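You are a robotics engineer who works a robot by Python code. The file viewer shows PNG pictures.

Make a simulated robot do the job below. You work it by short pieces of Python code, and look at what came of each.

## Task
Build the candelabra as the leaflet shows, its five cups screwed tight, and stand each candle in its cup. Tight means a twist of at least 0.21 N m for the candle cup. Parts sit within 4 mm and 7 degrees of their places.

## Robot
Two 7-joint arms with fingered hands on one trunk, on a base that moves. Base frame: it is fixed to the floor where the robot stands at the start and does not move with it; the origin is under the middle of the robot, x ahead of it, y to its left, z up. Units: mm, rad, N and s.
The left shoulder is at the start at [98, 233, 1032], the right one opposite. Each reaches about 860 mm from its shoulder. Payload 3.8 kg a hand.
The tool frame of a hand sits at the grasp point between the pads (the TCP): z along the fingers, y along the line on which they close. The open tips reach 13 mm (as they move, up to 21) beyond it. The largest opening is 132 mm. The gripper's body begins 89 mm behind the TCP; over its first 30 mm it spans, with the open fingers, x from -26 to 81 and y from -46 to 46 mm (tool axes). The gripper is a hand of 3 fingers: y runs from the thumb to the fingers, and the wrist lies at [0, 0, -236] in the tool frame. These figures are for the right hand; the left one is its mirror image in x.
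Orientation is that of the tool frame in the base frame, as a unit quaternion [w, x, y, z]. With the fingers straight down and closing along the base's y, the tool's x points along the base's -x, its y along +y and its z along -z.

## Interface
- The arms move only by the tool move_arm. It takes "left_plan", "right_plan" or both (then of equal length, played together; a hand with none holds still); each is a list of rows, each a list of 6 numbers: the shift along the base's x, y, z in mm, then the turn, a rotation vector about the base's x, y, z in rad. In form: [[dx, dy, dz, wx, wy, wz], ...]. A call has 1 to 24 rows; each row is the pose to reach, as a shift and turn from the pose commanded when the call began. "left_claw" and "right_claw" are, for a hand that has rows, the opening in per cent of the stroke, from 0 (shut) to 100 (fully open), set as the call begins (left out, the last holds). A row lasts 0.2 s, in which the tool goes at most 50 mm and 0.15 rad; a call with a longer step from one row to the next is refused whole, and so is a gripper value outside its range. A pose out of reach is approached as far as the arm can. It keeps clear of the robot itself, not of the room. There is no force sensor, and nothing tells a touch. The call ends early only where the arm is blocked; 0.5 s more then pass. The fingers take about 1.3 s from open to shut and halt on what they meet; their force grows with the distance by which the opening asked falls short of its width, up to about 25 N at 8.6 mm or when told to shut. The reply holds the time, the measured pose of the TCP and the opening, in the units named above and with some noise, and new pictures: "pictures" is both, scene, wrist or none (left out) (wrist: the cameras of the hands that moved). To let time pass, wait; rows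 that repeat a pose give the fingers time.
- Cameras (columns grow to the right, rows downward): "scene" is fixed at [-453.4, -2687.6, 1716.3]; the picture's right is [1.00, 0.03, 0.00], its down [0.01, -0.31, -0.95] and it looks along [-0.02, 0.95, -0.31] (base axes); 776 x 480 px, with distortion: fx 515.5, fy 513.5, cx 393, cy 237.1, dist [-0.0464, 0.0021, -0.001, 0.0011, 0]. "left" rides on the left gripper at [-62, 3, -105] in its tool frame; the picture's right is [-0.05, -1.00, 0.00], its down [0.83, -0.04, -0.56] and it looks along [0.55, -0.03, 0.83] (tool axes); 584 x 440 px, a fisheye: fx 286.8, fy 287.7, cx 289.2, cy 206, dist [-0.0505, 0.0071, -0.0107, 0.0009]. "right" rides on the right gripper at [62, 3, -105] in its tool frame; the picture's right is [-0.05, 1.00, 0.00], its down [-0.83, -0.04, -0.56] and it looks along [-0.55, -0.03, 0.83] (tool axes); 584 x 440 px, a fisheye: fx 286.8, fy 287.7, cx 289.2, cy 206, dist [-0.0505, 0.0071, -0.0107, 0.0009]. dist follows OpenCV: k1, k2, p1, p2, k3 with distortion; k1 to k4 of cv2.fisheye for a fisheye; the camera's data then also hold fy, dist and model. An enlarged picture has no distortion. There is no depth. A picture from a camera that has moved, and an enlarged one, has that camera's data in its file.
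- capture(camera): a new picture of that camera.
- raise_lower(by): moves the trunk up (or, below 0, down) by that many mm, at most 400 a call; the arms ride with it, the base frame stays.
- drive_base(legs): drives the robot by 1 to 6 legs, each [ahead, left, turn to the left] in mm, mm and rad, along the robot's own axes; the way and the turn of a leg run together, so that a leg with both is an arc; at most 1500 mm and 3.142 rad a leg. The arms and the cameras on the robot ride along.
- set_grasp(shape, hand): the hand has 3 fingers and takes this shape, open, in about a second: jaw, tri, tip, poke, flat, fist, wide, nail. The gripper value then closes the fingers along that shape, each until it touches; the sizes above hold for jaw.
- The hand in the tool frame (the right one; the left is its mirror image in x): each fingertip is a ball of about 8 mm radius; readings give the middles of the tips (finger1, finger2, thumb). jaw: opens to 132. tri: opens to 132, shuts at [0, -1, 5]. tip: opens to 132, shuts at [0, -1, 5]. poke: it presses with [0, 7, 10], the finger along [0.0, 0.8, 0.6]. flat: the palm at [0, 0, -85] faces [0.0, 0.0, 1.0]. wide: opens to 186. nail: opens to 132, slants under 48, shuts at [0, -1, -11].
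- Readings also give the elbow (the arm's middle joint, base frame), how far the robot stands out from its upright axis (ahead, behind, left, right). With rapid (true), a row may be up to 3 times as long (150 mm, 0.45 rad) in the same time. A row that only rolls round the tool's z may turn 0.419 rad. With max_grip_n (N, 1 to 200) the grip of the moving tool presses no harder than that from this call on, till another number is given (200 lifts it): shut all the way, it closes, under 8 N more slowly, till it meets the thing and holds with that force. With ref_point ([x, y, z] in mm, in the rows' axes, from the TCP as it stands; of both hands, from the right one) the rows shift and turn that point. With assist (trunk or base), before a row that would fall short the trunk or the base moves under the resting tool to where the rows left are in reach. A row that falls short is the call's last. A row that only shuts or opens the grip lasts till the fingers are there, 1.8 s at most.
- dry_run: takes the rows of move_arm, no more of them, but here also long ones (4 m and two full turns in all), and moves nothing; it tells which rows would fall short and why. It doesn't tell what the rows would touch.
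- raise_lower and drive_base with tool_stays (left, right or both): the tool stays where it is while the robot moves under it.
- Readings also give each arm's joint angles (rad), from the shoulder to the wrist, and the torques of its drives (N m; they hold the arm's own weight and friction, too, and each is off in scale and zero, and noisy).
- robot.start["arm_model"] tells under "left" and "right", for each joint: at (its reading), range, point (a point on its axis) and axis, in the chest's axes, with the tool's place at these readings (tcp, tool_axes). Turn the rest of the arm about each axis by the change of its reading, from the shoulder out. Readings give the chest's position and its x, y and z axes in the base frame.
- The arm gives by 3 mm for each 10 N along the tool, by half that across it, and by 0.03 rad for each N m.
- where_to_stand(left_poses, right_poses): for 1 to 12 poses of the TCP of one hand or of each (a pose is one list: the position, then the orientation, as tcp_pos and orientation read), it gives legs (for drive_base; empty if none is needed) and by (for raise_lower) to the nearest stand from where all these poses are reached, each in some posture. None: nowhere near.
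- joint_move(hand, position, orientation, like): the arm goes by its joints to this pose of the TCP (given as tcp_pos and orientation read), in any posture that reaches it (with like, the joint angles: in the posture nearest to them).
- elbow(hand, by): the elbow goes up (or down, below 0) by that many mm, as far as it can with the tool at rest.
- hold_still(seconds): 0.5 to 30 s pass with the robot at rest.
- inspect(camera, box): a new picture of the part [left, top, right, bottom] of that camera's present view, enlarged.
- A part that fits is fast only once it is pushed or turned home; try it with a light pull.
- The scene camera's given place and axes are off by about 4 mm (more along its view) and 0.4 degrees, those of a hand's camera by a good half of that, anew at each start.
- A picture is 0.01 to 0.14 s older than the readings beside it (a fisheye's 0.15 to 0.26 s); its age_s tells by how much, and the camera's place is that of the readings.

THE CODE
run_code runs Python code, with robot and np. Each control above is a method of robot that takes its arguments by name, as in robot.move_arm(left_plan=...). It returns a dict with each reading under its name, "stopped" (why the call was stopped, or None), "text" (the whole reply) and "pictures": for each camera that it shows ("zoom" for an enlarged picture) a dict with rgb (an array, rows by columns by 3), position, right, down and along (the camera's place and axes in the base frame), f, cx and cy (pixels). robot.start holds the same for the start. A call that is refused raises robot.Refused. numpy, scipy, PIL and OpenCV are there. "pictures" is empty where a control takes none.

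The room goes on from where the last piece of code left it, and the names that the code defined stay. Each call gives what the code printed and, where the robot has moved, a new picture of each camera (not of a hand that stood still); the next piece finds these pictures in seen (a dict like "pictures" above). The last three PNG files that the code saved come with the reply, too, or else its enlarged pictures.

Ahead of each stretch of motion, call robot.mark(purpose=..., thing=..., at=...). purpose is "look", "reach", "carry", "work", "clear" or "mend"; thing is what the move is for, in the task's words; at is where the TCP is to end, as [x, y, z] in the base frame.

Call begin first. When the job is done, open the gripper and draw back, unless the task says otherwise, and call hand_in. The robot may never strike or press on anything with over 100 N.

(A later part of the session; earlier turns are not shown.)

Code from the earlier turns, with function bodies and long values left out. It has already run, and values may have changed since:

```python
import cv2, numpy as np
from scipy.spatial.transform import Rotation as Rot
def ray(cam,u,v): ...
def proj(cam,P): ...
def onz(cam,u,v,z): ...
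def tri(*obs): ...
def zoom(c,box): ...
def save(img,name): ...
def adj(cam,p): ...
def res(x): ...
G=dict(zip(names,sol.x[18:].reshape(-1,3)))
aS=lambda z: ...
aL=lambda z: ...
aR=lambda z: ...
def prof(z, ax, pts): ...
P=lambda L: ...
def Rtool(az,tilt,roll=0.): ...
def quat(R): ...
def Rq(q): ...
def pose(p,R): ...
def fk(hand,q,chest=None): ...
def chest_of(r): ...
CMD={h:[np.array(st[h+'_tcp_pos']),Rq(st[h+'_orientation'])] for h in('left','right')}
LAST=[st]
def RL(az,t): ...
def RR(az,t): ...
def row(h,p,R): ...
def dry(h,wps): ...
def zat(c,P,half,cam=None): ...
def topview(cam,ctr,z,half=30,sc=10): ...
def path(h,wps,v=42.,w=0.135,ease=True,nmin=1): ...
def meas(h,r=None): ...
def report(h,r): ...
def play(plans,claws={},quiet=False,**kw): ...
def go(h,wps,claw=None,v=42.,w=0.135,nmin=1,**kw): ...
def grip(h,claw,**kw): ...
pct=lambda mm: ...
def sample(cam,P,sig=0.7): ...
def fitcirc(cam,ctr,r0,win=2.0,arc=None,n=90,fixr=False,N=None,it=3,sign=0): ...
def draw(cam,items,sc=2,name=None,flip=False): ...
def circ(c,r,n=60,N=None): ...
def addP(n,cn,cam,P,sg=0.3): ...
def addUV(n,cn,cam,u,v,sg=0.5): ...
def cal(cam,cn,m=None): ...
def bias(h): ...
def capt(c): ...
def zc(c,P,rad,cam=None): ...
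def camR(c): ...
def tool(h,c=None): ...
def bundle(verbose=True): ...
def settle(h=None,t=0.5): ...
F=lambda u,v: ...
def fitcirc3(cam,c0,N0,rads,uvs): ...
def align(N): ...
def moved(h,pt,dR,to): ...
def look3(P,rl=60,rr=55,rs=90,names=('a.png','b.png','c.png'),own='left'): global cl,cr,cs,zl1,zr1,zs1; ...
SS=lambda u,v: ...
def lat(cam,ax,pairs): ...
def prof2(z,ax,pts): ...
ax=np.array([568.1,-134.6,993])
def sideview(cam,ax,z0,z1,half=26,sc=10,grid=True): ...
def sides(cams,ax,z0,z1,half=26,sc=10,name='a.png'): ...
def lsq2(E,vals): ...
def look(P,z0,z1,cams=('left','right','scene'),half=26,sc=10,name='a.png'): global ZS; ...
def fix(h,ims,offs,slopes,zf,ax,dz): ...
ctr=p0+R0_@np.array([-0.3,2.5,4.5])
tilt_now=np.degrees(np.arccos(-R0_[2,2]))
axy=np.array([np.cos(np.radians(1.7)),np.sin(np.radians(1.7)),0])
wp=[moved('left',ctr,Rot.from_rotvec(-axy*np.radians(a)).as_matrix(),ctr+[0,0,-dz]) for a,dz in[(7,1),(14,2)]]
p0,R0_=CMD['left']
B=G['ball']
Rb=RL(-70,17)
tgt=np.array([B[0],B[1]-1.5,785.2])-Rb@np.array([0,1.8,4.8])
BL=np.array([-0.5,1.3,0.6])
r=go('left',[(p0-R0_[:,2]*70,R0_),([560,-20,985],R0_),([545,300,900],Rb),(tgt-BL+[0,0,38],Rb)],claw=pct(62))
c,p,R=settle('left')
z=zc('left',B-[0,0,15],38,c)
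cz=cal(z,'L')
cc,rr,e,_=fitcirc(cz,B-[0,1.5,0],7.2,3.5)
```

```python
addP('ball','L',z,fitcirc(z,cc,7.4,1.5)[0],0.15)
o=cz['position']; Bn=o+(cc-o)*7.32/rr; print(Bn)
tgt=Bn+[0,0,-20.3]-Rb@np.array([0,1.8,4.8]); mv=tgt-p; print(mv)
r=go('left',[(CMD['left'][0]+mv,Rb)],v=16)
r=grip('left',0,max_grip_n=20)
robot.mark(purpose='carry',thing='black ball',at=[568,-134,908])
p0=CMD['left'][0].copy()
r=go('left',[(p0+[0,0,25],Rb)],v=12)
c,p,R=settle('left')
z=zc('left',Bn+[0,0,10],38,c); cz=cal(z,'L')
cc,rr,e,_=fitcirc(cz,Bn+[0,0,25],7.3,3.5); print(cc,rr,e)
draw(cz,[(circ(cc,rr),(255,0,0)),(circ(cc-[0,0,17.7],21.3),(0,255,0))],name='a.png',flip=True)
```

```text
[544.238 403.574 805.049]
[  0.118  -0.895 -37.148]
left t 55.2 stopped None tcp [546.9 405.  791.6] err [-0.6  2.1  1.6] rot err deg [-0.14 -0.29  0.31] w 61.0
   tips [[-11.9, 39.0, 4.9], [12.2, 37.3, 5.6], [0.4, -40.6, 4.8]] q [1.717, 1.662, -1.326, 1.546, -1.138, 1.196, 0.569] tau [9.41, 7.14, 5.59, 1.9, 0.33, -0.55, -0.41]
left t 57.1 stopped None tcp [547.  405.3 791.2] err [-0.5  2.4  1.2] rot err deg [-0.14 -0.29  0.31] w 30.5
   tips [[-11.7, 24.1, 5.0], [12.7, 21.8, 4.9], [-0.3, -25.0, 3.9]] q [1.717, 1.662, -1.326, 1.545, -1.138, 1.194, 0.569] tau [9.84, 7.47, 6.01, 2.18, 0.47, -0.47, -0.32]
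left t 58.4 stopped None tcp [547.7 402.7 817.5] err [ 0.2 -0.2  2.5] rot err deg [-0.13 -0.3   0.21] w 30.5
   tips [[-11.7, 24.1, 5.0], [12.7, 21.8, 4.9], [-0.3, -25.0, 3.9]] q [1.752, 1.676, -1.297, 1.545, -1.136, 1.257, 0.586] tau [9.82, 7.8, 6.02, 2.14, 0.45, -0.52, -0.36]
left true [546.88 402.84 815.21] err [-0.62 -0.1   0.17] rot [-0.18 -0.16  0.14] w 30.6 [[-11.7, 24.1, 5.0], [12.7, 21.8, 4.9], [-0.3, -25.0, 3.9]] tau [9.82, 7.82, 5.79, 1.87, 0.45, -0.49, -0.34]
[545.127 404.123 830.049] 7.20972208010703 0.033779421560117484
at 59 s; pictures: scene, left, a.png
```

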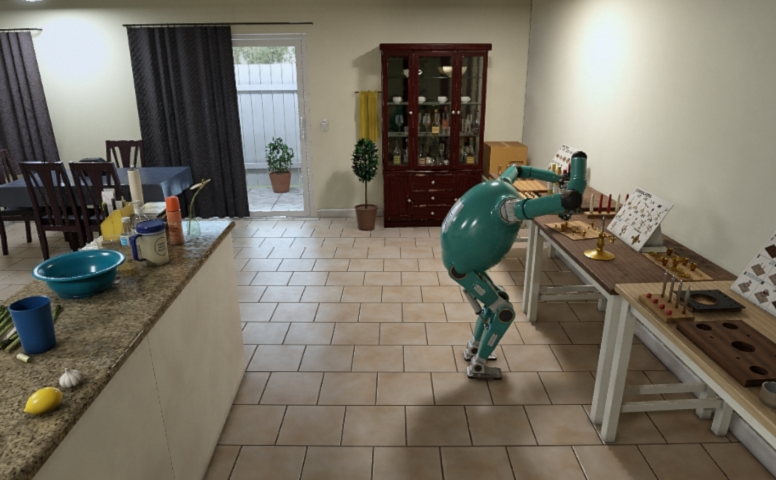

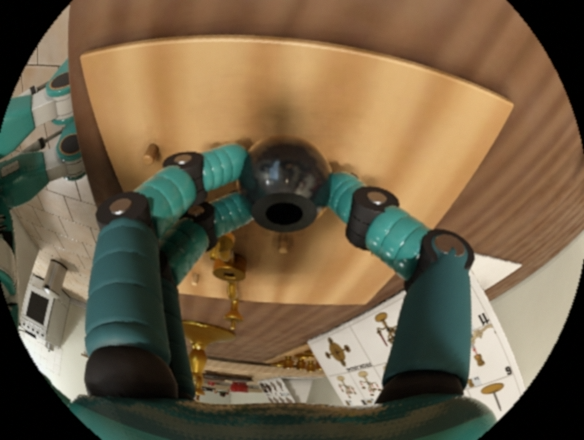

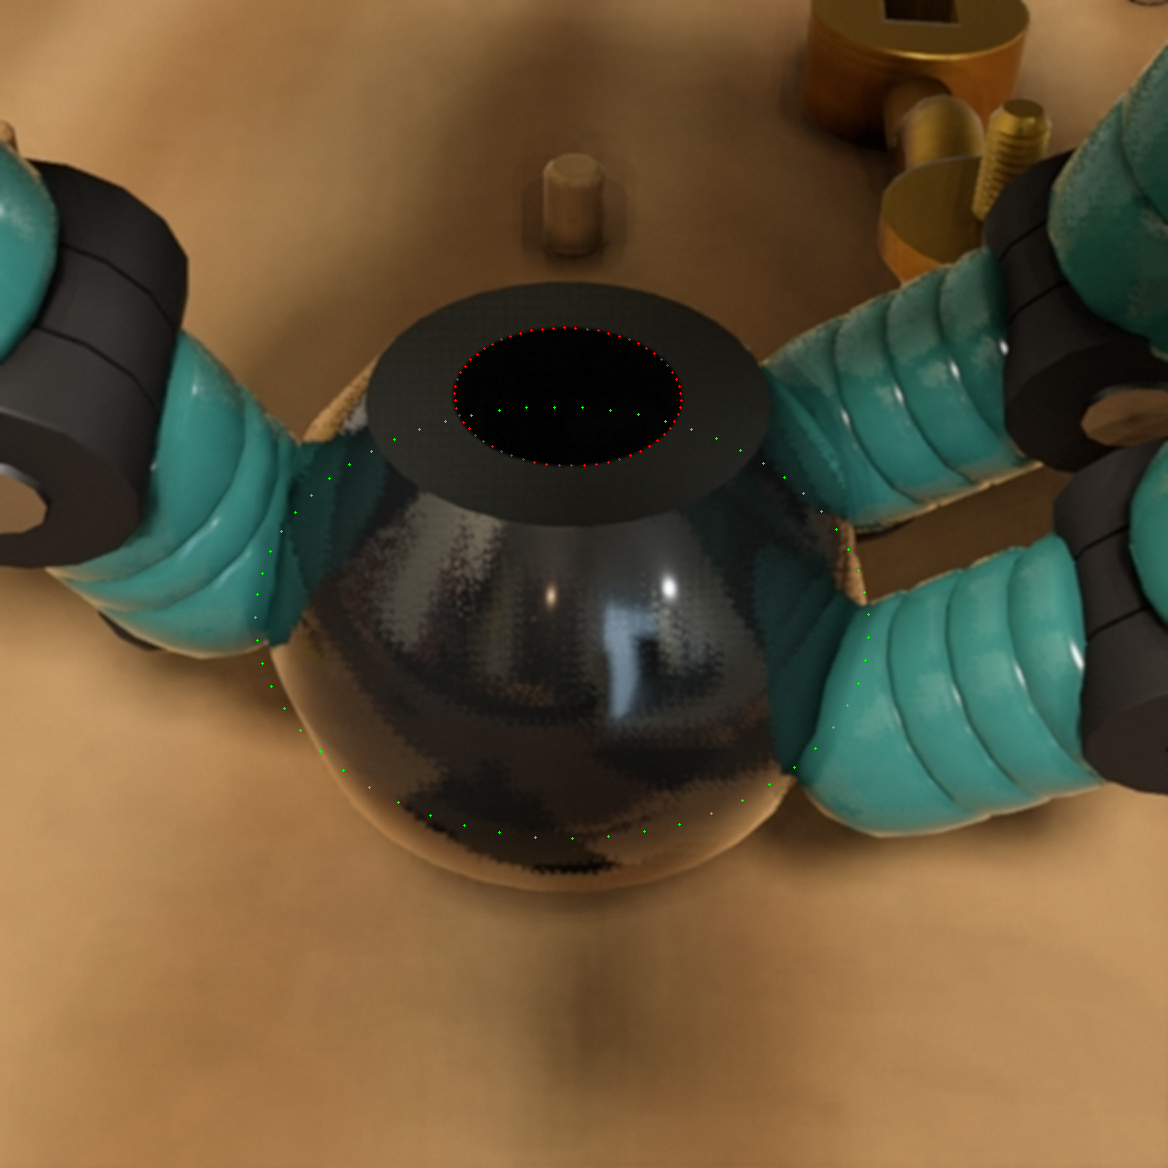

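```python
def pose_disc(cam,c0,rads,win=1.5,arcs=None,N=None):
    N=np.array([0,0,1.]) if N is None else N; c0=np.array(c0,float)
    for it in range(2):
        uvs=[]
        for k,rad in enumerate(rads):
            cc,rr,e,pts=fitcirc(cam,c0,rad,win,arc=None if arcs is None else arcs[k],N=N)
            good=np.abs(np.linalg.norm(pts-cc,axis=1)-rr)<max(3*e,0.08)
            uvs.append(proj(cam,pts[good]))
        c0,N,e=fitcirc3(cam,c0,N,rads,uvs); win=1.0
    return c0,N,e
print(fitcirc(cz,cc,12.8,1.5)[:3])
ct,N,e=pose_disc(cz,cc,[7.3,12.95]); print(ct,N,e)
err=p-CMD['left'][0]
dR=Rot.from_euler('z',-10,degrees=True).as_matrix()@align(N)
fin=moved('left',ct-35.4*N-err,dR,np.array([ax[0],ax[1],1001.])-np.array([-1.0,0.5,0.5]))
print(fin[0],dry('left',[fin]).split('\n')[0])
p0,R0_=CMD['left']
r=go('left',[(p0+[0,-20,50],R0_),([562,60,1025],fin[1]),(fin[0]+[0,35,8],fin[1]),fin],v=42)
c,p,R=settle('left')
ims=look(ax,955,1045,half=26)
```

```text
(array([545.06 , 404.155, 830.049]), np.float64(12.756733105800105), 0.08882569476111346)
[545.335 403.587 829.606] [ 0.014 -0.007  1.   ] 0.046626329559980154
[ 570.678 -136.236 1021.534] every row is in reach
left t 62.7 stopped None tcp [ 570.9 -136.5 1026.1] err [ 0.2 -0.3  4.6] rot err deg [-0.13 -0.04 -0.05] w 30.5
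   tips [[-11.7, 24.1, 5.0], [11.7, 22.1, 5.2], [-0.3, -25.0, 3.9]] q [2.464, 0.412, -1.206, 0.876, -1.286, 1.595, 1.248] tau [18.0, 5.76, 4.36, 2.33, 0.4, -0.57, -0.32]
left true [ 568.56 -136.55 1024.  ] err [-2.12 -0.31  2.47] rot [-0.08  0.07  0.09] w 30.5 [[-11.7, 24.1, 5.0], [11.7, 22.1, 5.2], [-0.3, -25.0, 3.9]] tau [17.43, 6.34, 4.05, 2.45, 0.29, -0.67, -0.31]
[array([-0.977, -0.214]), array([ 0.354, -0.935]), array([ 0.928, -0.372])] panel width 520
at 63 s; pictures: scene, left, a.png
```

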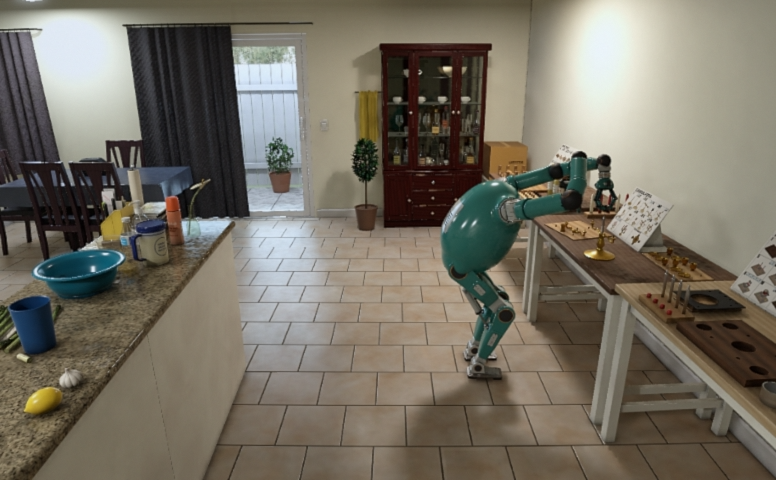

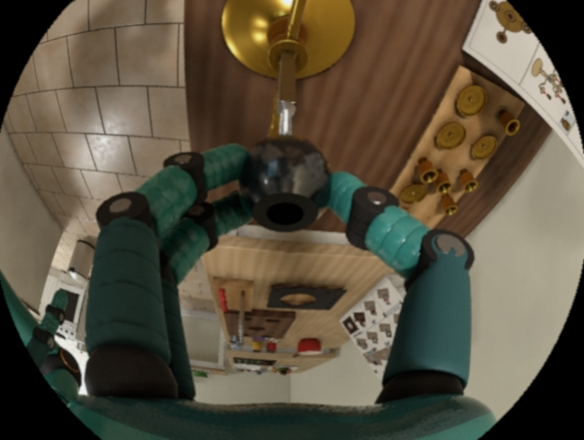

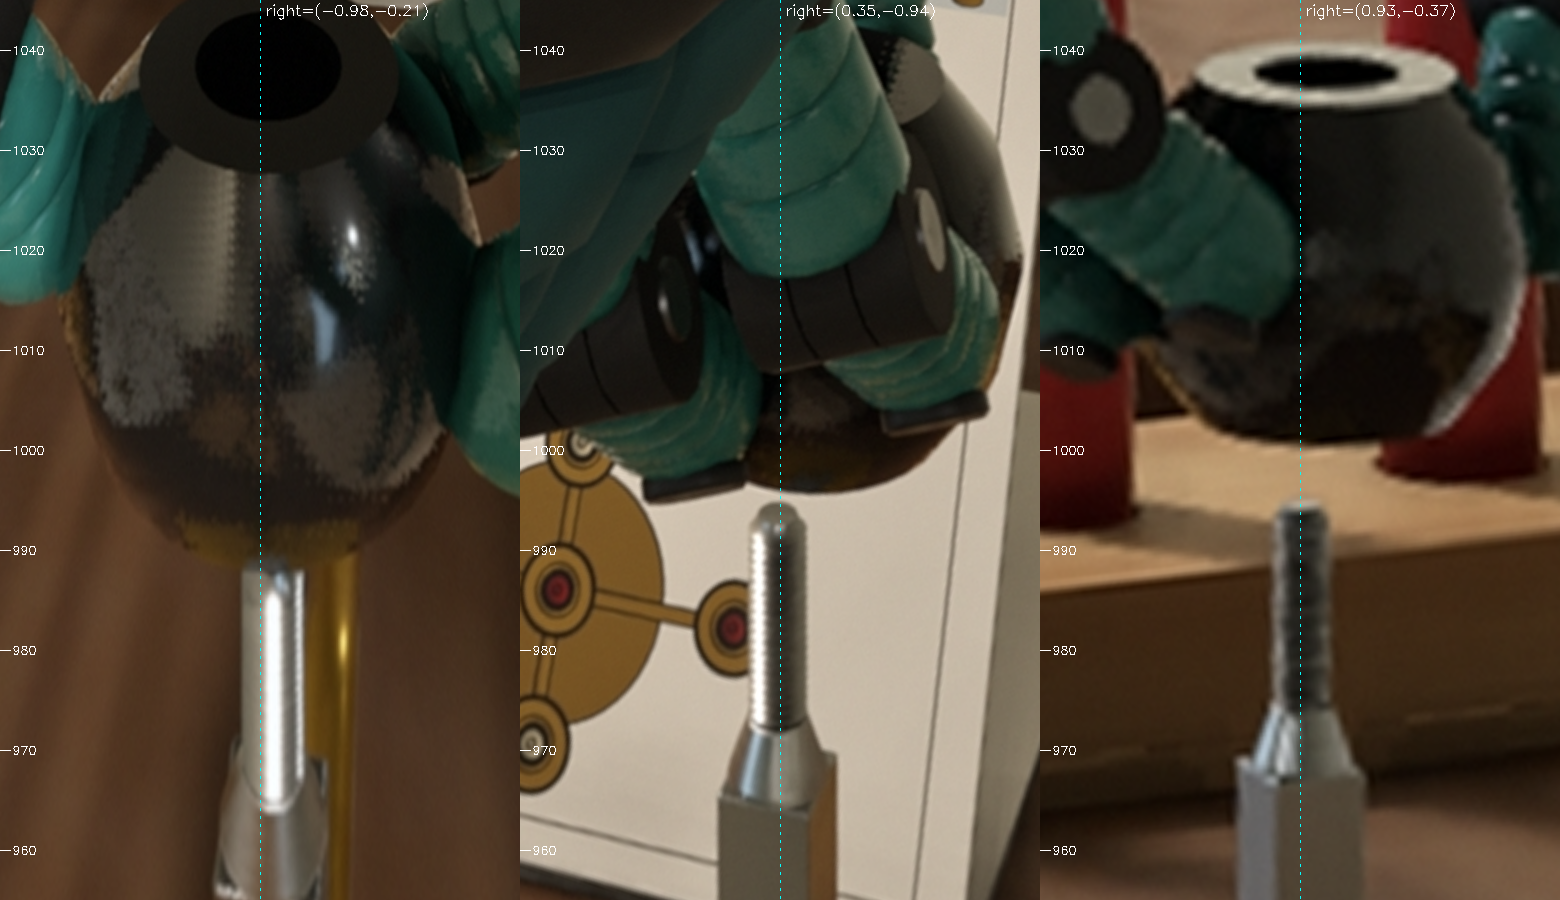

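```python
w1=fix('left',ims,[-0.55,3.65,1.9],None,1004,ax,-4)
r=go('left',[w1,(w1[0]-[0,0,26],w1[1])],v=7,w=0.03)
c,p,R=settle('left')
ims=look(ax,935,1020,half=26)
```

```text
off [ 1.053 -3.316] slope [0. 0.]
left t 64.7 stopped None tcp [ 568.3 -132.9  995.3] err [-1.3  0.   3.8] rot err deg [0.04 0.01 0.19] w 30.5
   tips [[-11.7, 24.1, 5.0], [11.7, 22.1, 5.2], [-0.3, -25.0, 3.9]] q [2.403, 0.454, -1.22, 0.995, -1.307, 1.538, 1.297] tau [17.67, 5.22, 4.51, 2.07, 0.32, -0.56, -0.4]
left true [ 568.17 -132.99  994.66] err [-1.46 -0.07  3.13] rot [-0.17  0.04  0.07] w 30.5 [[-11.7, 24.1, 5.0], [11.7, 22.1, 5.2], [-0.3, -25.0, 3.9]] tau [17.96, 5.19, 4.62, 2.28, 0.29, -0.69, -0.34]
[array([-0.978, -0.21 ]), array([ 0.353, -0.936]), array([ 0.928, -0.372])] panel width 520
at 65 s; pictures: scene, left, a.png
```

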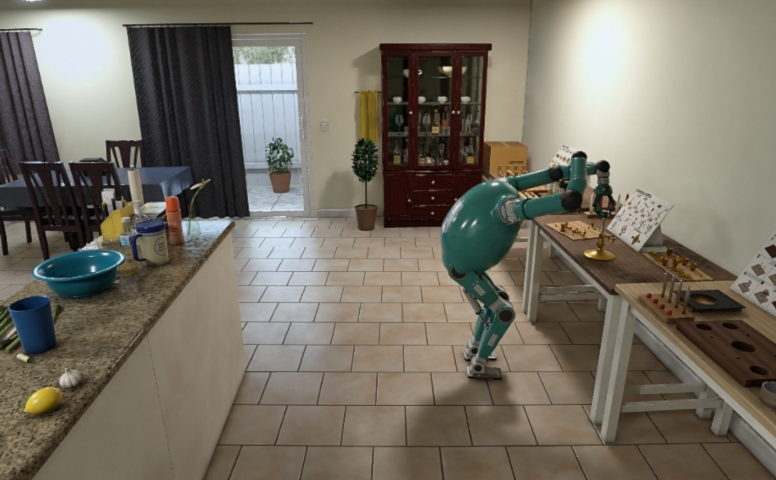

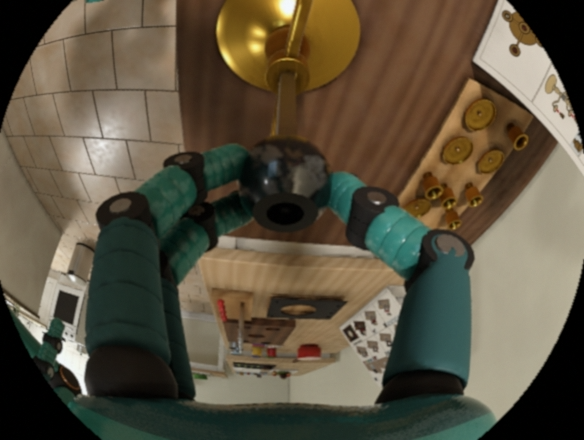

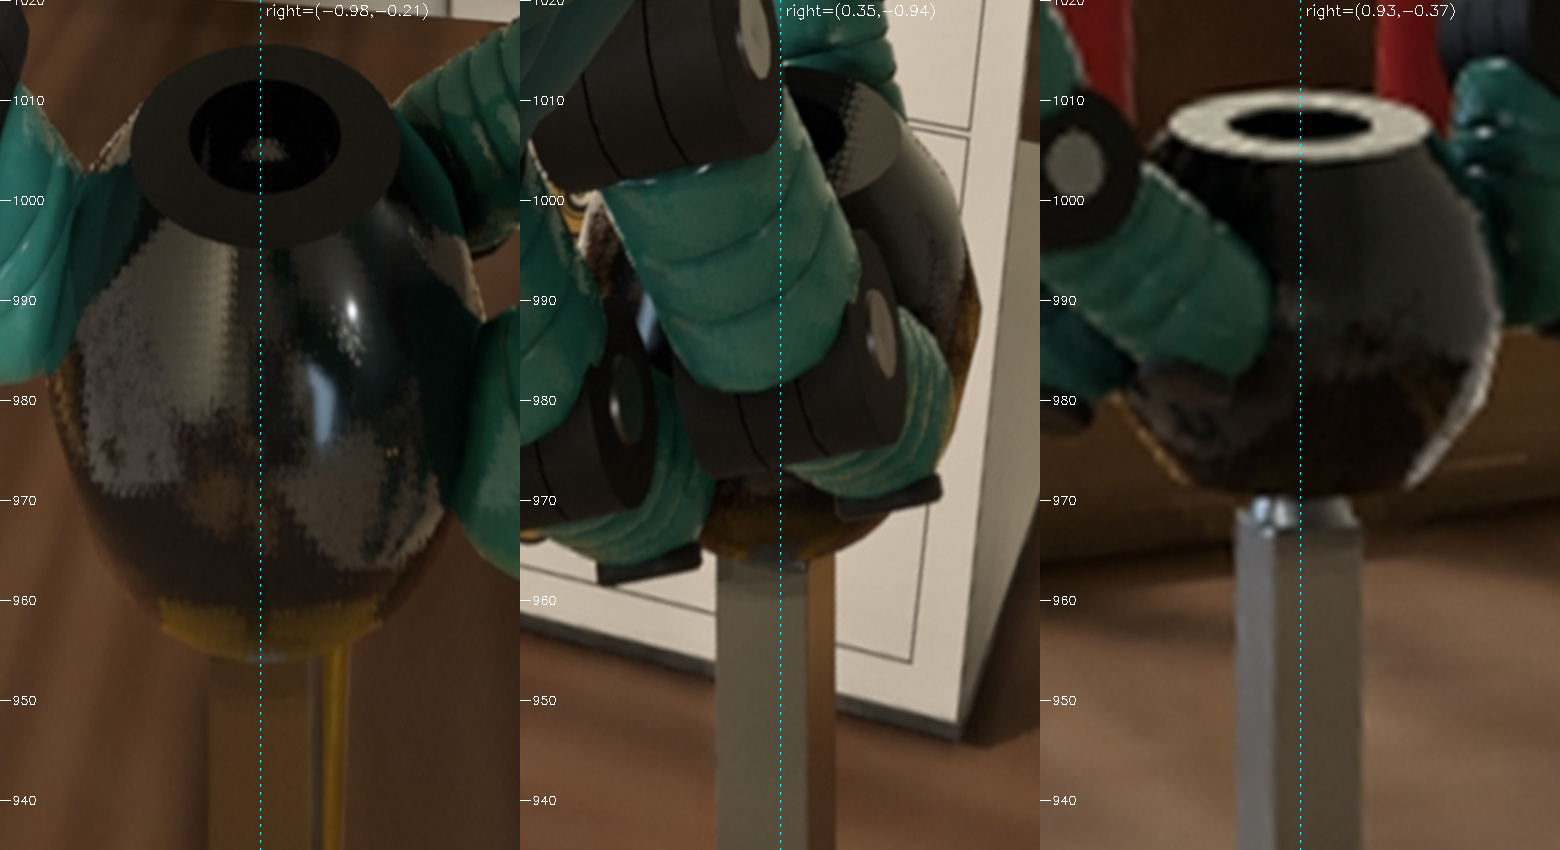

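```python
def inhand_shift(h,ref,rads,win=2.5):
    c=capt(h); p,R=tool(h,c); P=p+R@ref
    cz=cal(zc(h,P,max(rads)*1.6,c),h[0].upper()); cc,rr,e,_=fitcirc(cz,P,rads[0],win)
    return R.T@(cc-p)-ref,rr,e
p,R=tool('left'); cc,rr,e,_=fitcirc(ZS[0],[ax[0],ax[1],1007.5],7.3,3); ref=R.T@(cc-p); print(ref,rr,e)
p0,R0_=CMD['left']
r=go('left',[(p0+[0.1,-0.1,-16],R0_)],v=5)
sh=inhand_shift('left',ref,[7.3,13]); print(sh)
if np.linalg.norm(sh[0])<1.0 and sh[2]<0.1:
    r=go('left',[(p0+[0.1,-0.1,-85.5],R0_)],v=12)
    c,p,R=settle('left')
ims=look(ax,865,1005,half=36,sc=7)
```

```text
[  4.544   0.741 -12.035] 7.447450118111782 0.0496534747974513
left t 66.5 stopped None tcp [ 570.4 -133.4  976.5] err [ 0.7 -0.4  1. ] rot err deg [ 0.03 -0.    0.12] w 30.5
   tips [[-11.7, 24.1, 5.0], [11.7, 22.1, 5.2], [-0.3, -25.0, 3.9]] q [2.374, 0.463, -1.229, 1.033, -1.321, 1.508, 1.311] tau [18.02, 6.59, 4.44, 2.56, 0.18, -0.69, -0.34]
(array([-0.068, -0.084, -0.021]), np.float64(7.452699247423729), 0.10938901232687126)
[array([-0.98, -0.2 ]), array([ 0.354, -0.935]), array([ 0.928, -0.372])] panel width 504
at 67 s; pictures: scene, left, a.png
```

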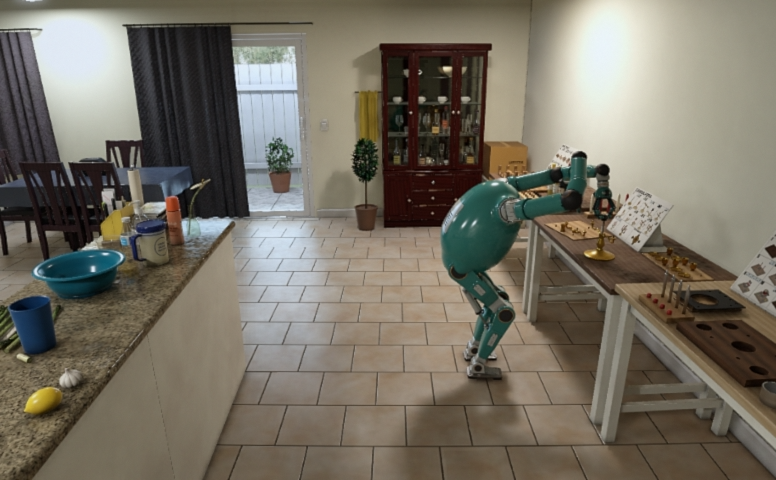

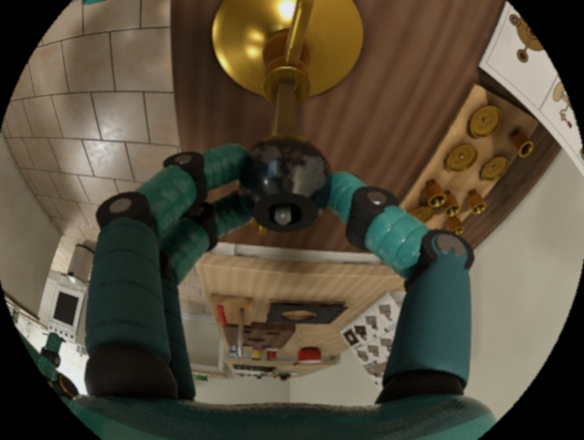

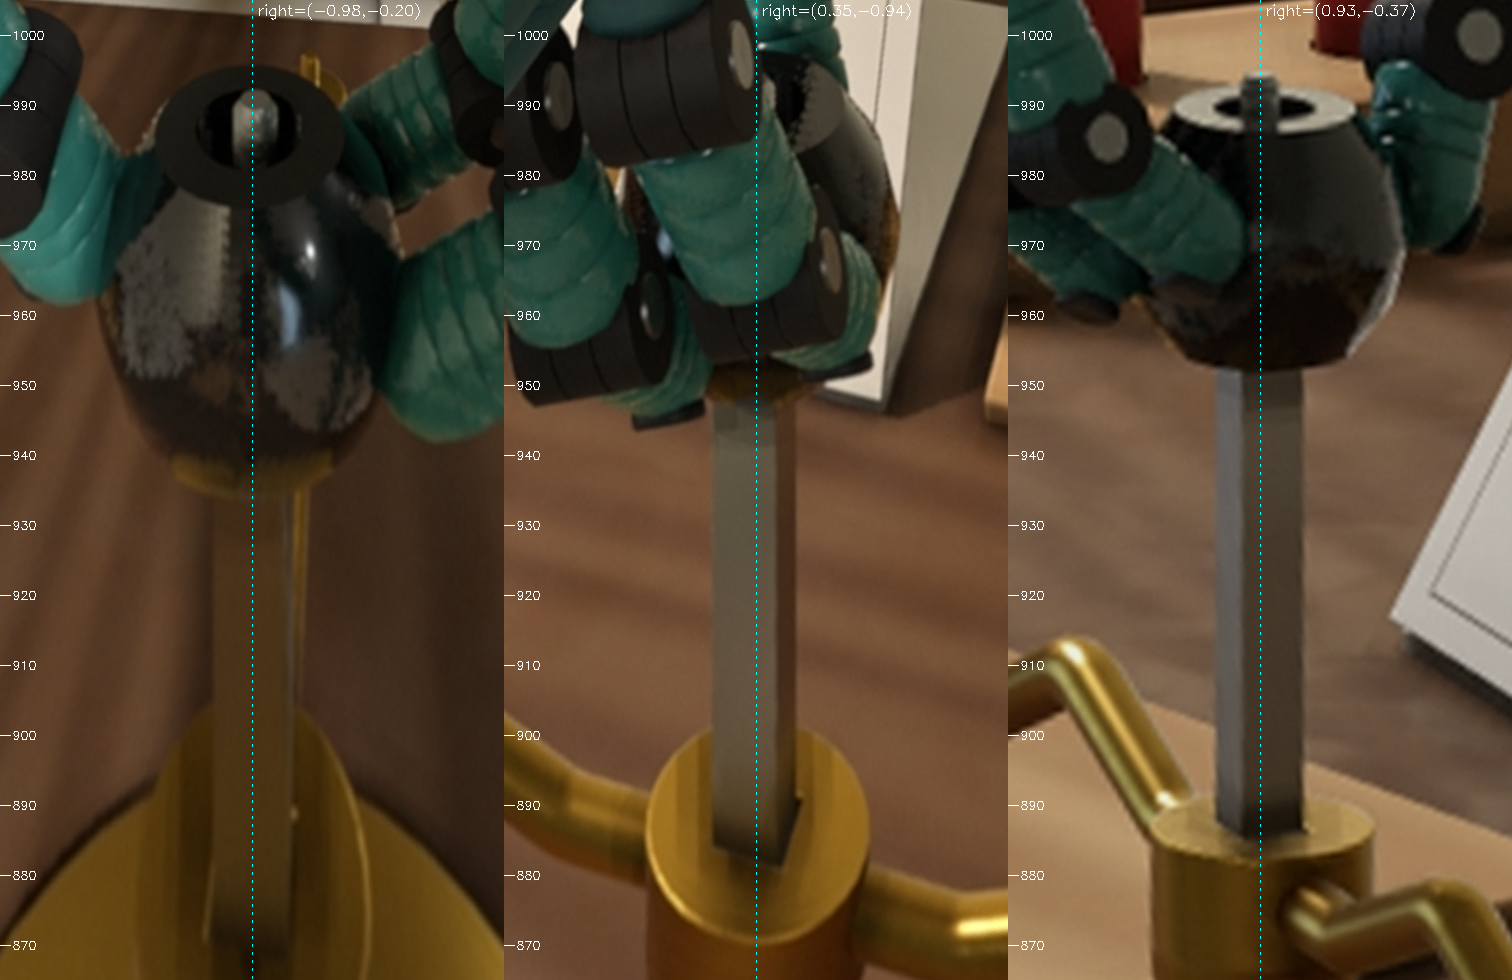

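```python
p0,R0_=CMD['left']
r=go('left',[(p0+[-0.2,0.2,-68.3],R0_)],v=12)
robot.mark(purpose='clear',thing='black ball',at=[565,-105,1000])
r=grip('left',pct(56))
ims=look(ax,865,1005,half=36,sc=7)
d=G['sstudR']-G['sstudL']; azS=np.degrees(np.arctan2(d[1],d[0])); print(azS,np.linalg.norm(d)/2)
Hs=G['shub']; Rs_=RL(azS,-11)
print(dry('left',[(CMD['left'][0]-R0_[:,2]*100,R0_),([Hs[0],Hs[1],850],Rs_),([Hs[0],Hs[1],783],Rs_),([Hs[0],Hs[1],900],Rs_),([568,0,1025],RL(-150,-11)),([568,-134,1022],RL(-178.3,-11)),([568,-134,935],RL(-178.3,-11))]))
```

```text
left t 68.4 stopped None tcp [ 568.5 -132.7  907.9] err [-1.   0.1  0.7] rot err deg [0.04 0.01 0.19] w 30.5
   tips [[-11.7, 24.1, 5.0], [11.7, 22.1, 5.2], [-0.3, -25.0, 3.9]] q [2.279, 0.487, -1.302, 1.154, -1.358, 1.377, 1.353] tau [17.44, 5.06, 4.91, 2.03, 0.09, -0.52, -0.37]
left t 69.5 stopped None tcp [ 568.5 -132.7  908.2] err [-1.   0.1  1. ] rot err deg [0.04 0.01 0.19] w 55.1
   tips [[-11.9, 37.1, 6.2], [12.3, 34.8, 4.7], [0.1, -36.6, 3.5]] q [2.281, 0.487, -1.302, 1.154, -1.358, 1.379, 1.353] tau [17.59, 4.96, 5.22, 2.18, 0.28, -0.63, -0.32]
[array([-0.981, -0.193]), array([ 0.353, -0.936]), array([ 0.928, -0.372])] panel width 504
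-73.26350803418829 90.18287486902756
every row is in reach
left fingertips at the last pose, as now bent (base frame): [[580.0, -97.0, 933.0], [556.0, -99.0, 929.0], [570.0, -171.0, 933.0]]
at 70 s; pictures: scene, left, a.png
```

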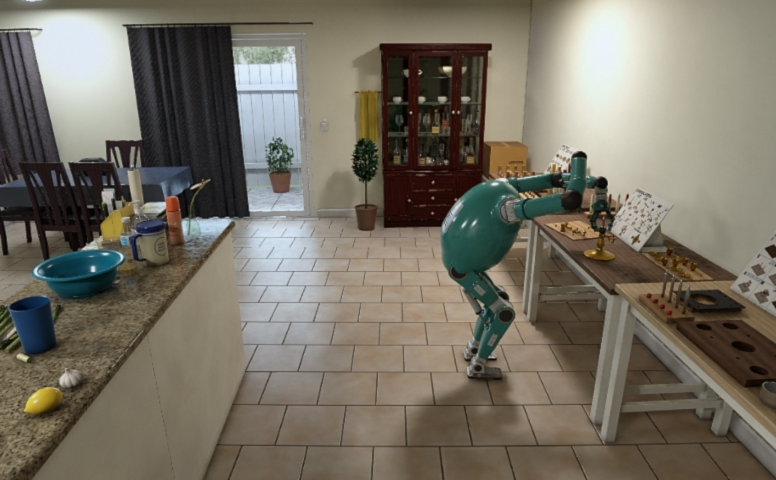

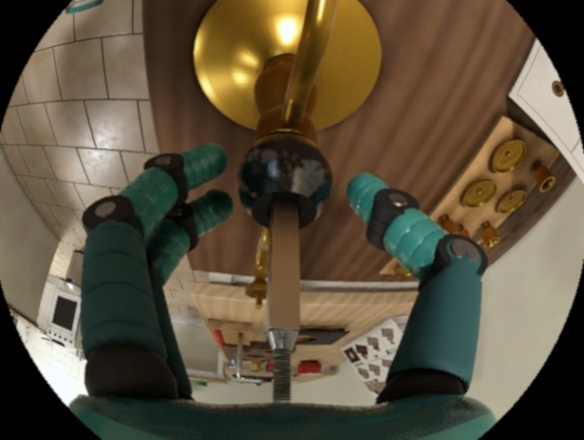

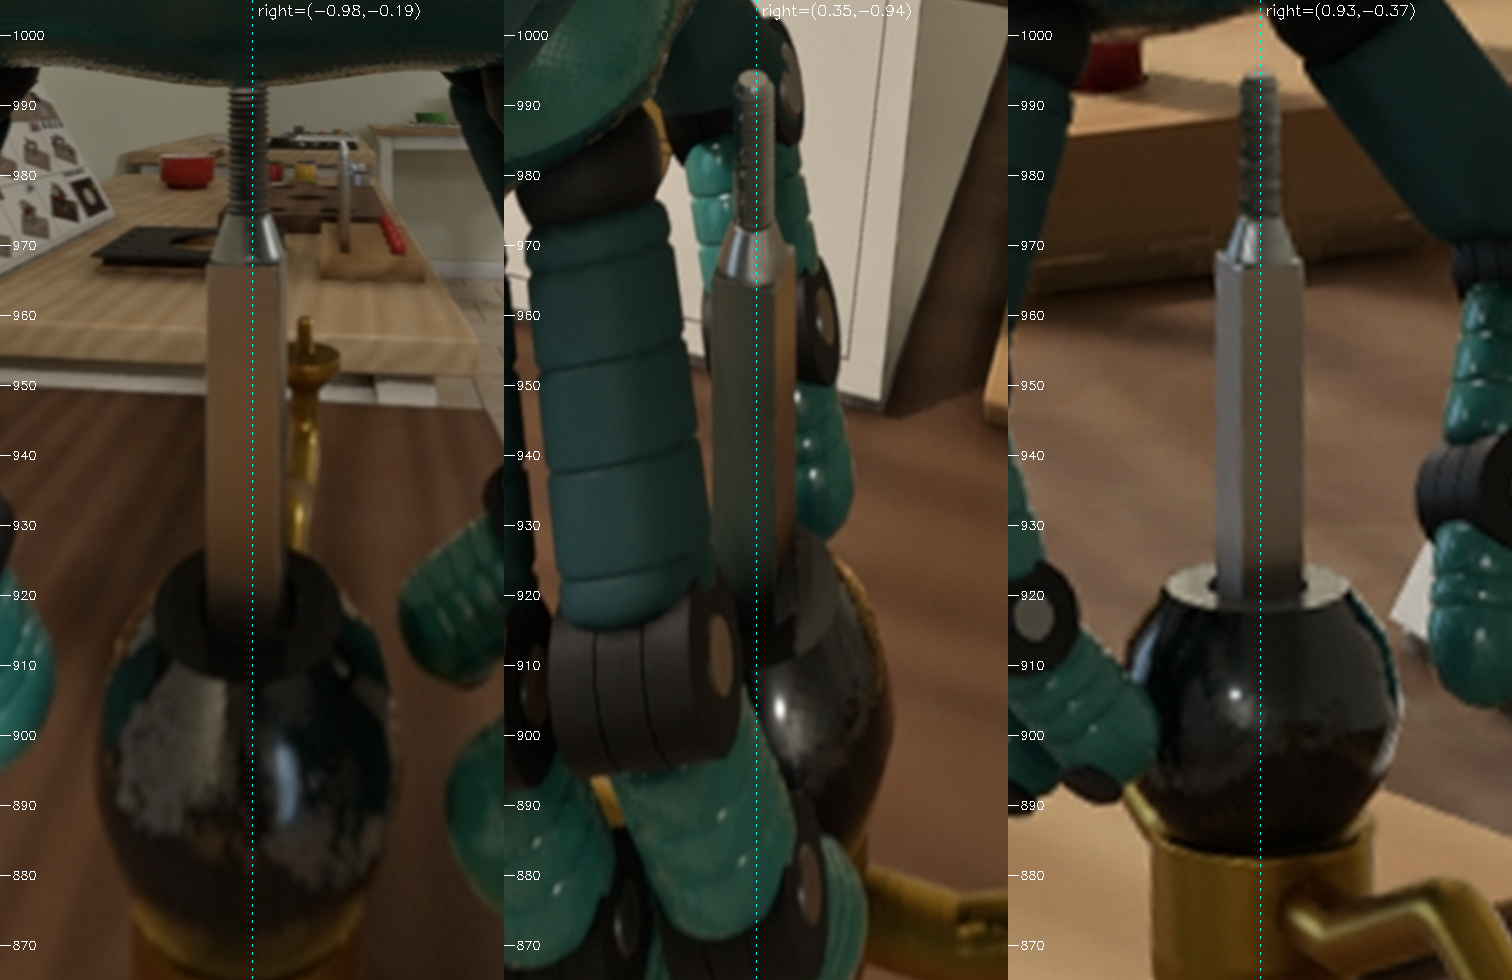

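```python
p0,R0_=CMD['left']
Rs_=RL(azS-180,-11)
tgt=np.array([Hs[0],Hs[1],778.5])-Rs_@np.array([0,1.8,4.8])
BL=np.array([-1,1.3,0.6])
wps=[(p0-R0_[:,2]*60,R0_),([560,-60,1010],RL(-95,12)),([556,150,950],RL(-190,-3)),(tgt-BL+[0,0,85],Rs_),(tgt-BL+[0,0,30],Rs_)]
print(dry('left',wps+[(tgt,Rs_),(tgt+[0,0,100],Rs_),([568,-134,1022],RL(-178.3,-11))]))
robot.mark(purpose='reach',thing='short arm',at=tgt.tolist())
r=go('left',wps,claw=pct(48),w=0.145)
c,p,R=settle('left')
z=zc('left',Hs,35,c); cz=cal(z,'L')
cc,rr,e,_=fitcirc(cz,Hs,15.9,4); print(cc,rr,e,Hs)
draw(cz,[(circ(cc,rr),(255,0,0))],name='a.png',flip=True,sc=1)
```

```text
every row is in reach
left fingertips at the last pose, as now bent (base frame): [[580.0, -97.0, 1020.0], [556.0, -99.0, 1016.0], [570.0, -171.0, 1020.0]]
left t 75.4 stopped None tcp [552.5 243.7 812.6] err [-1.6  1.9 -0. ] rot err deg [-0.08  0.04 -0.07] w 48.0
   tips [[-11.7, 31.9, 4.8], [11.8, 31.7, 5.1], [0.7, -33.0, 3.7]] q [1.784, 1.37, -1.127, 1.74, -1.415, 1.408, -2.061] tau [12.6, 6.56, 5.83, 3.04, 0.27, -0.62, -0.34]
left true [553.5  243.68 813.12] err [-0.58  1.88  0.51] rot [ 0.09  0.09 -0.08] w 48.0 [[-11.7, 31.9, 4.8], [11.8, 31.7, 5.1], [0.7, -33.0, 3.7]] tau [12.83, 6.69, 5.8, 2.55, 0.28, -0.49, -0.31]
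[555.182 243.517 784.788] 15.808315520175196 0.0816203242028628 [555.069 242.748 784.788]
at 76 s; pictures: scene, left, a.png
```

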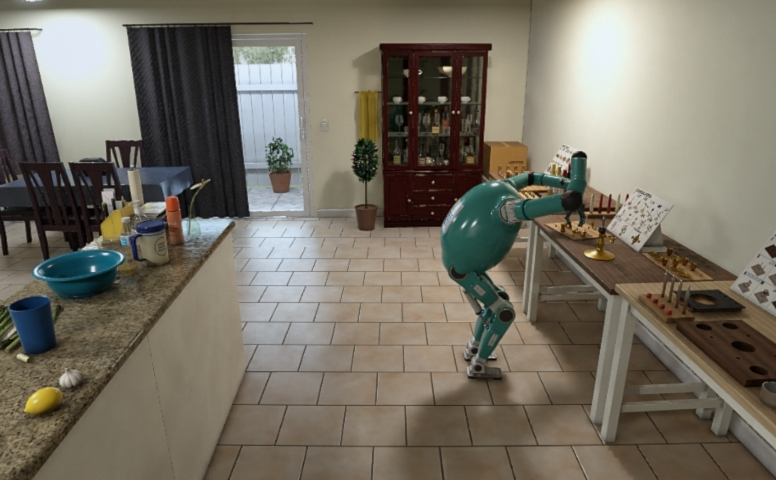

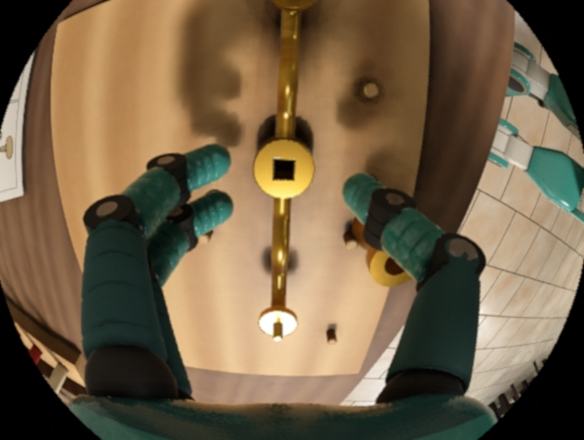

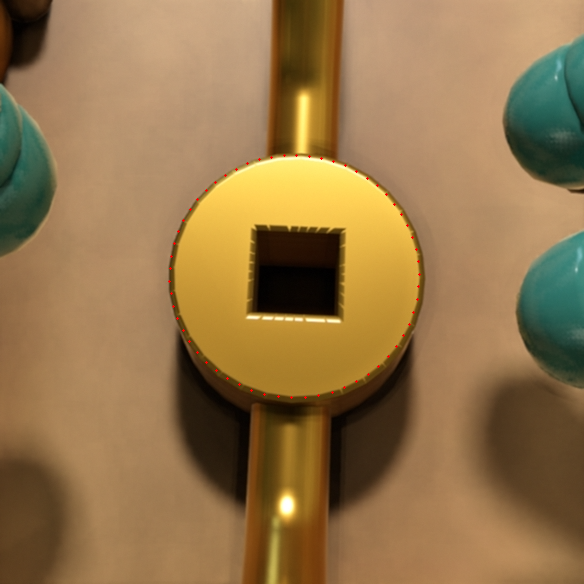

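```python
addP('shub','L',z,fitcirc(z,cc,15.8,1.0)[0],0.15)
tgt=np.array([cc[0],cc[1]-0.3,778.3])-Rs_@np.array([0,1.8,4.8]); mv=tgt-p; print(mv)
r=go('left',[(CMD['left'][0]+mv,Rs_)],v=13)
r=grip('left',0,max_grip_n=25)
robot.mark(purpose='carry',thing='short arm',at=[568,-134,936])
r=go('left',[(CMD['left'][0]+[0,0,24],Rs_)],v=12)
c,p,R=settle('left')
z=zc('left',Hs+[0,0,24],35,c); cz=cal(z,'L')
z2=zc('left',G['sstudL']+[0,0,20],20,c); cz2=cal(z2,'L')
zs=zc('scene',Hs+[0,0,30],100); cs=cal(zs,'S')
save(np.hstack([z['rgb'],z2['rgb']]),'a.png'); save(cv2.resize(zs['rgb'],None,fx=1.5,fy=1.5,interpolation=cv2.INTER_CUBIC),'b.png')
```

```text
[ -0.307  -0.107 -30.11 ]
left t 76.9 stopped None tcp [554.1 242.5 784.5] err [0.3 0.8 2. ] rot err deg [ 0.04 -0.18  0.02] w 48.0
   tips [[-11.7, 31.9, 4.8], [11.8, 31.7, 5.1], [0.7, -33.0, 3.7]] q [1.737, 1.353, -1.141, 1.735, -1.456, 1.354, -2.065] tau [10.79, 6.58, 4.99, 3.5, 0.31, -0.4, -0.29]
left t 78.6 stopped None tcp [554.5 242.7 784.4] err [0.7 1.  1.9] rot err deg [ 0.18 -0.01 -0.15] w 28.7
   tips [[-11.8, 20.8, 4.6], [11.8, 20.4, 5.5], [0.0, -25.5, 3.5]] q [1.737, 1.351, -1.141, 1.735, -1.456, 1.356, -2.066] tau [11.57, 5.68, 4.39, 3.74, 0.64, -0.19, -0.29]
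left t 79.7 stopped None tcp [553.2 243.3 806.4] err [-0.6  1.6 -0.1] rot err deg [-0.01  0.14 -0.01] w 25.9
   tips [[-12.7, 19.7, 3.7], [12.5, 18.1, 4.9], [0.1, -20.7, 2.5]] q [1.768, 1.361, -1.121, 1.74, -1.428, 1.403, -2.058] tau [14.35, 7.02, 7.39, 2.78, 0.42, -0.53, -0.31]
left true [553.69 241.4  807.45] err [-0.09 -0.3   0.95] rot [-0.01  0.08 -0.19] w 25.9 [[-12.7, 19.7, 3.7], [12.5, 18.1, 4.9], [0.1, -20.7, 2.5]] tau [13.54, 6.96, 6.71, 2.98, 0.36, -0.65, -0.34]
at 80 s; pictures: scene, left, a.png, b.png
```

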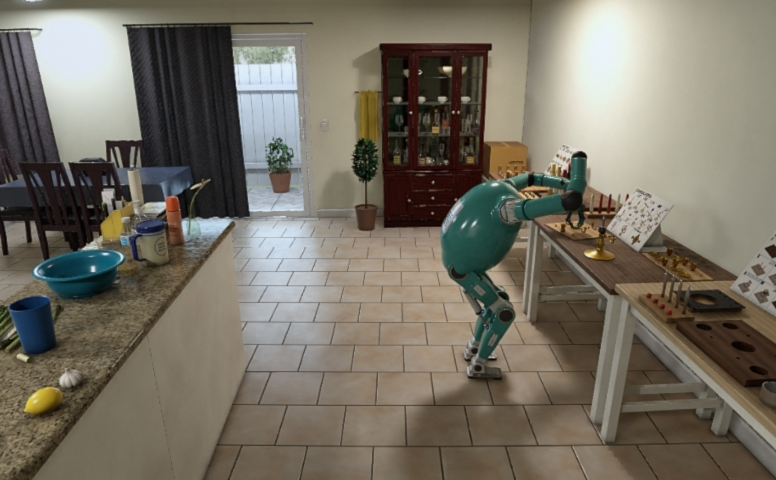

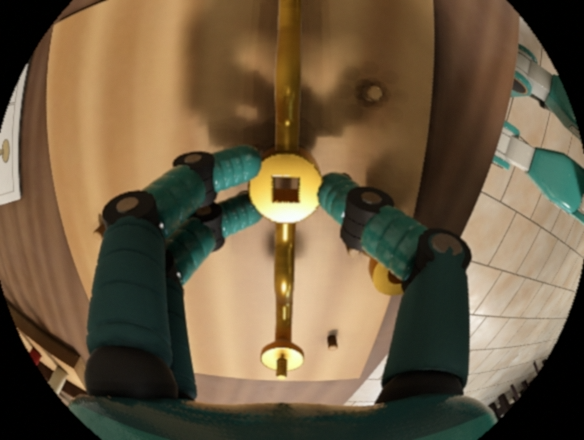

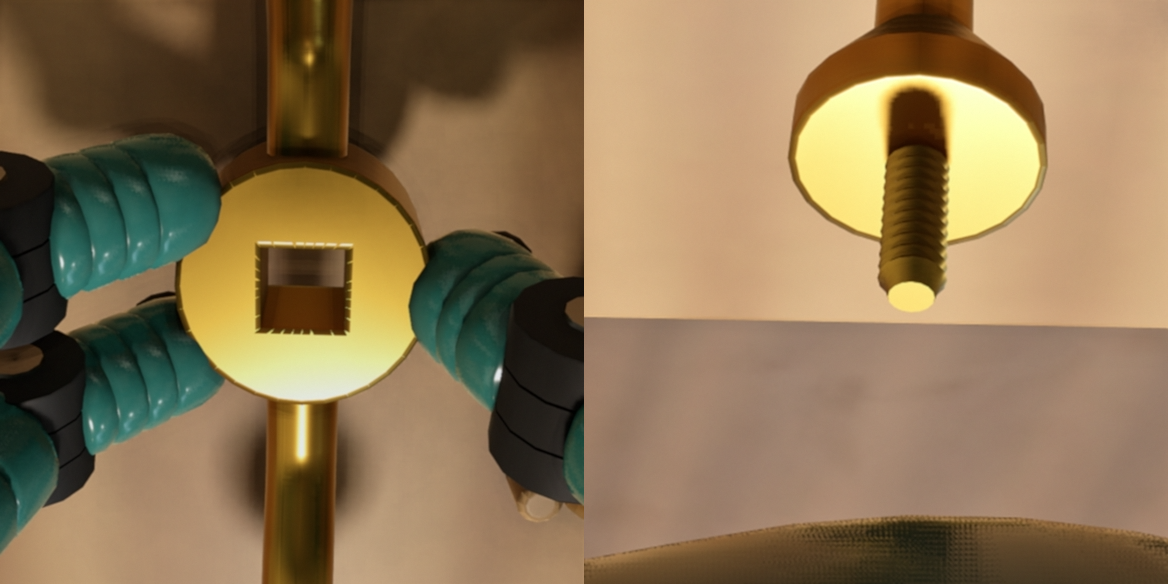

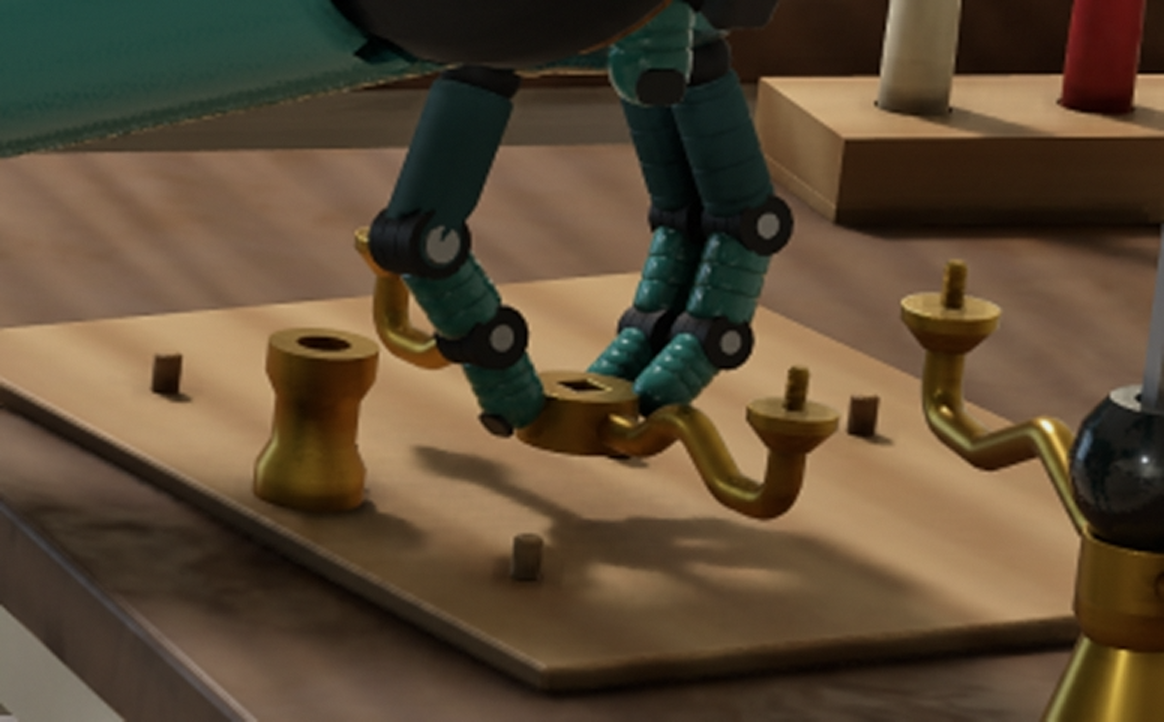

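```python
outer=[(303,164),(260,169),(345,170),(390,194),(415,228),(176,283),(182,320),(205,360),(250,392),(303,404),(355,392),(395,365),(178,262)]
ct,N,e=fitcirc3(cz,Hs+[0,0,24],np.array([0,0,1.]),[16.0],[outer]);print(ct,N,e,'in tool',R.T@(ct-p))
for t in LAST[0]['left_fingertips']:
    q=p+R@np.array(t)-ct; print('tip: below top',-(q@N).round(1),'radial',np.linalg.norm(q-N*(q@N)).round(1))
o,d=ray(cz2,911-584,296)
from scipy.optimize import brentq
L0=np.hypot(90,30.7); t=brentq(lambda t:np.linalg.norm(o+t*d-ct)-L0,130,300); sL=o+t*d; print(sL, sL-ct, np.degrees(np.arctan2(*(ct-sL)[1::-1])))
sR=2*ct-sL; print(prof2(cs,sR,[SS(798,369)]),prof2(cs,ct,[SS(578,385)]))
```

```text
[554.404 241.651 807.805] [-0.005 -0.012  1.   ] 0.07836338529451 in tool [-0.035  0.757 -0.354]
tip: below top 1.6 radial 23.1
tip: below top 7.8 radial 20.6
tip: below top 2.6 radial 21.5
[527.545 327.023 839.94 ] [-26.859  85.372  32.134] -72.53581969821249
[(-2.323429315432921, 839.9209556680698)] [(0.22474440411530877, 808.4286691514254)]
at 80 s; pictures: none, as the robot has not moved
```

```python
c0=fitcirc(cz,ct,15.6,1.0,arc=[(60,150),(250,330)],fixr=False); ref=R.T@(c0[0]-p)
r=robot.hold_still(seconds=1.0); LAST[0]=r
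c=capt('left'); p2,R2=tool('left',c)
z3=zc('left',Hs+[0,0,24],35,c)
a=cv2.cvtColor(z['rgb'],cv2.COLOR_RGB2GRAY).astype(np.float32);b=cv2.cvtColor(z3['rgb'],cv2.COLOR_RGB2GRAY).astype(np.float32)
print(z['cx'],z3['cx'],z['cy'],z3['cy'],z['f'],z3['f'],cv2.phaseCorrelate(a[200:380,220:390],b[200:380,220:390]),r['left_width'],r['left_fingertips'])
```

```text
313.9 313.9 343.8 343.8 964.7 964.7 ((0.014872825356093244, -0.007759054864436621), 0.9913433289233549) 25.9 [[-12.7, 19.7, 3.7], [12.5, 18.1, 4.9], [0.1, -20.7, 2.5]]
at 81 s; pictures: scene, 285_zoom.png
```

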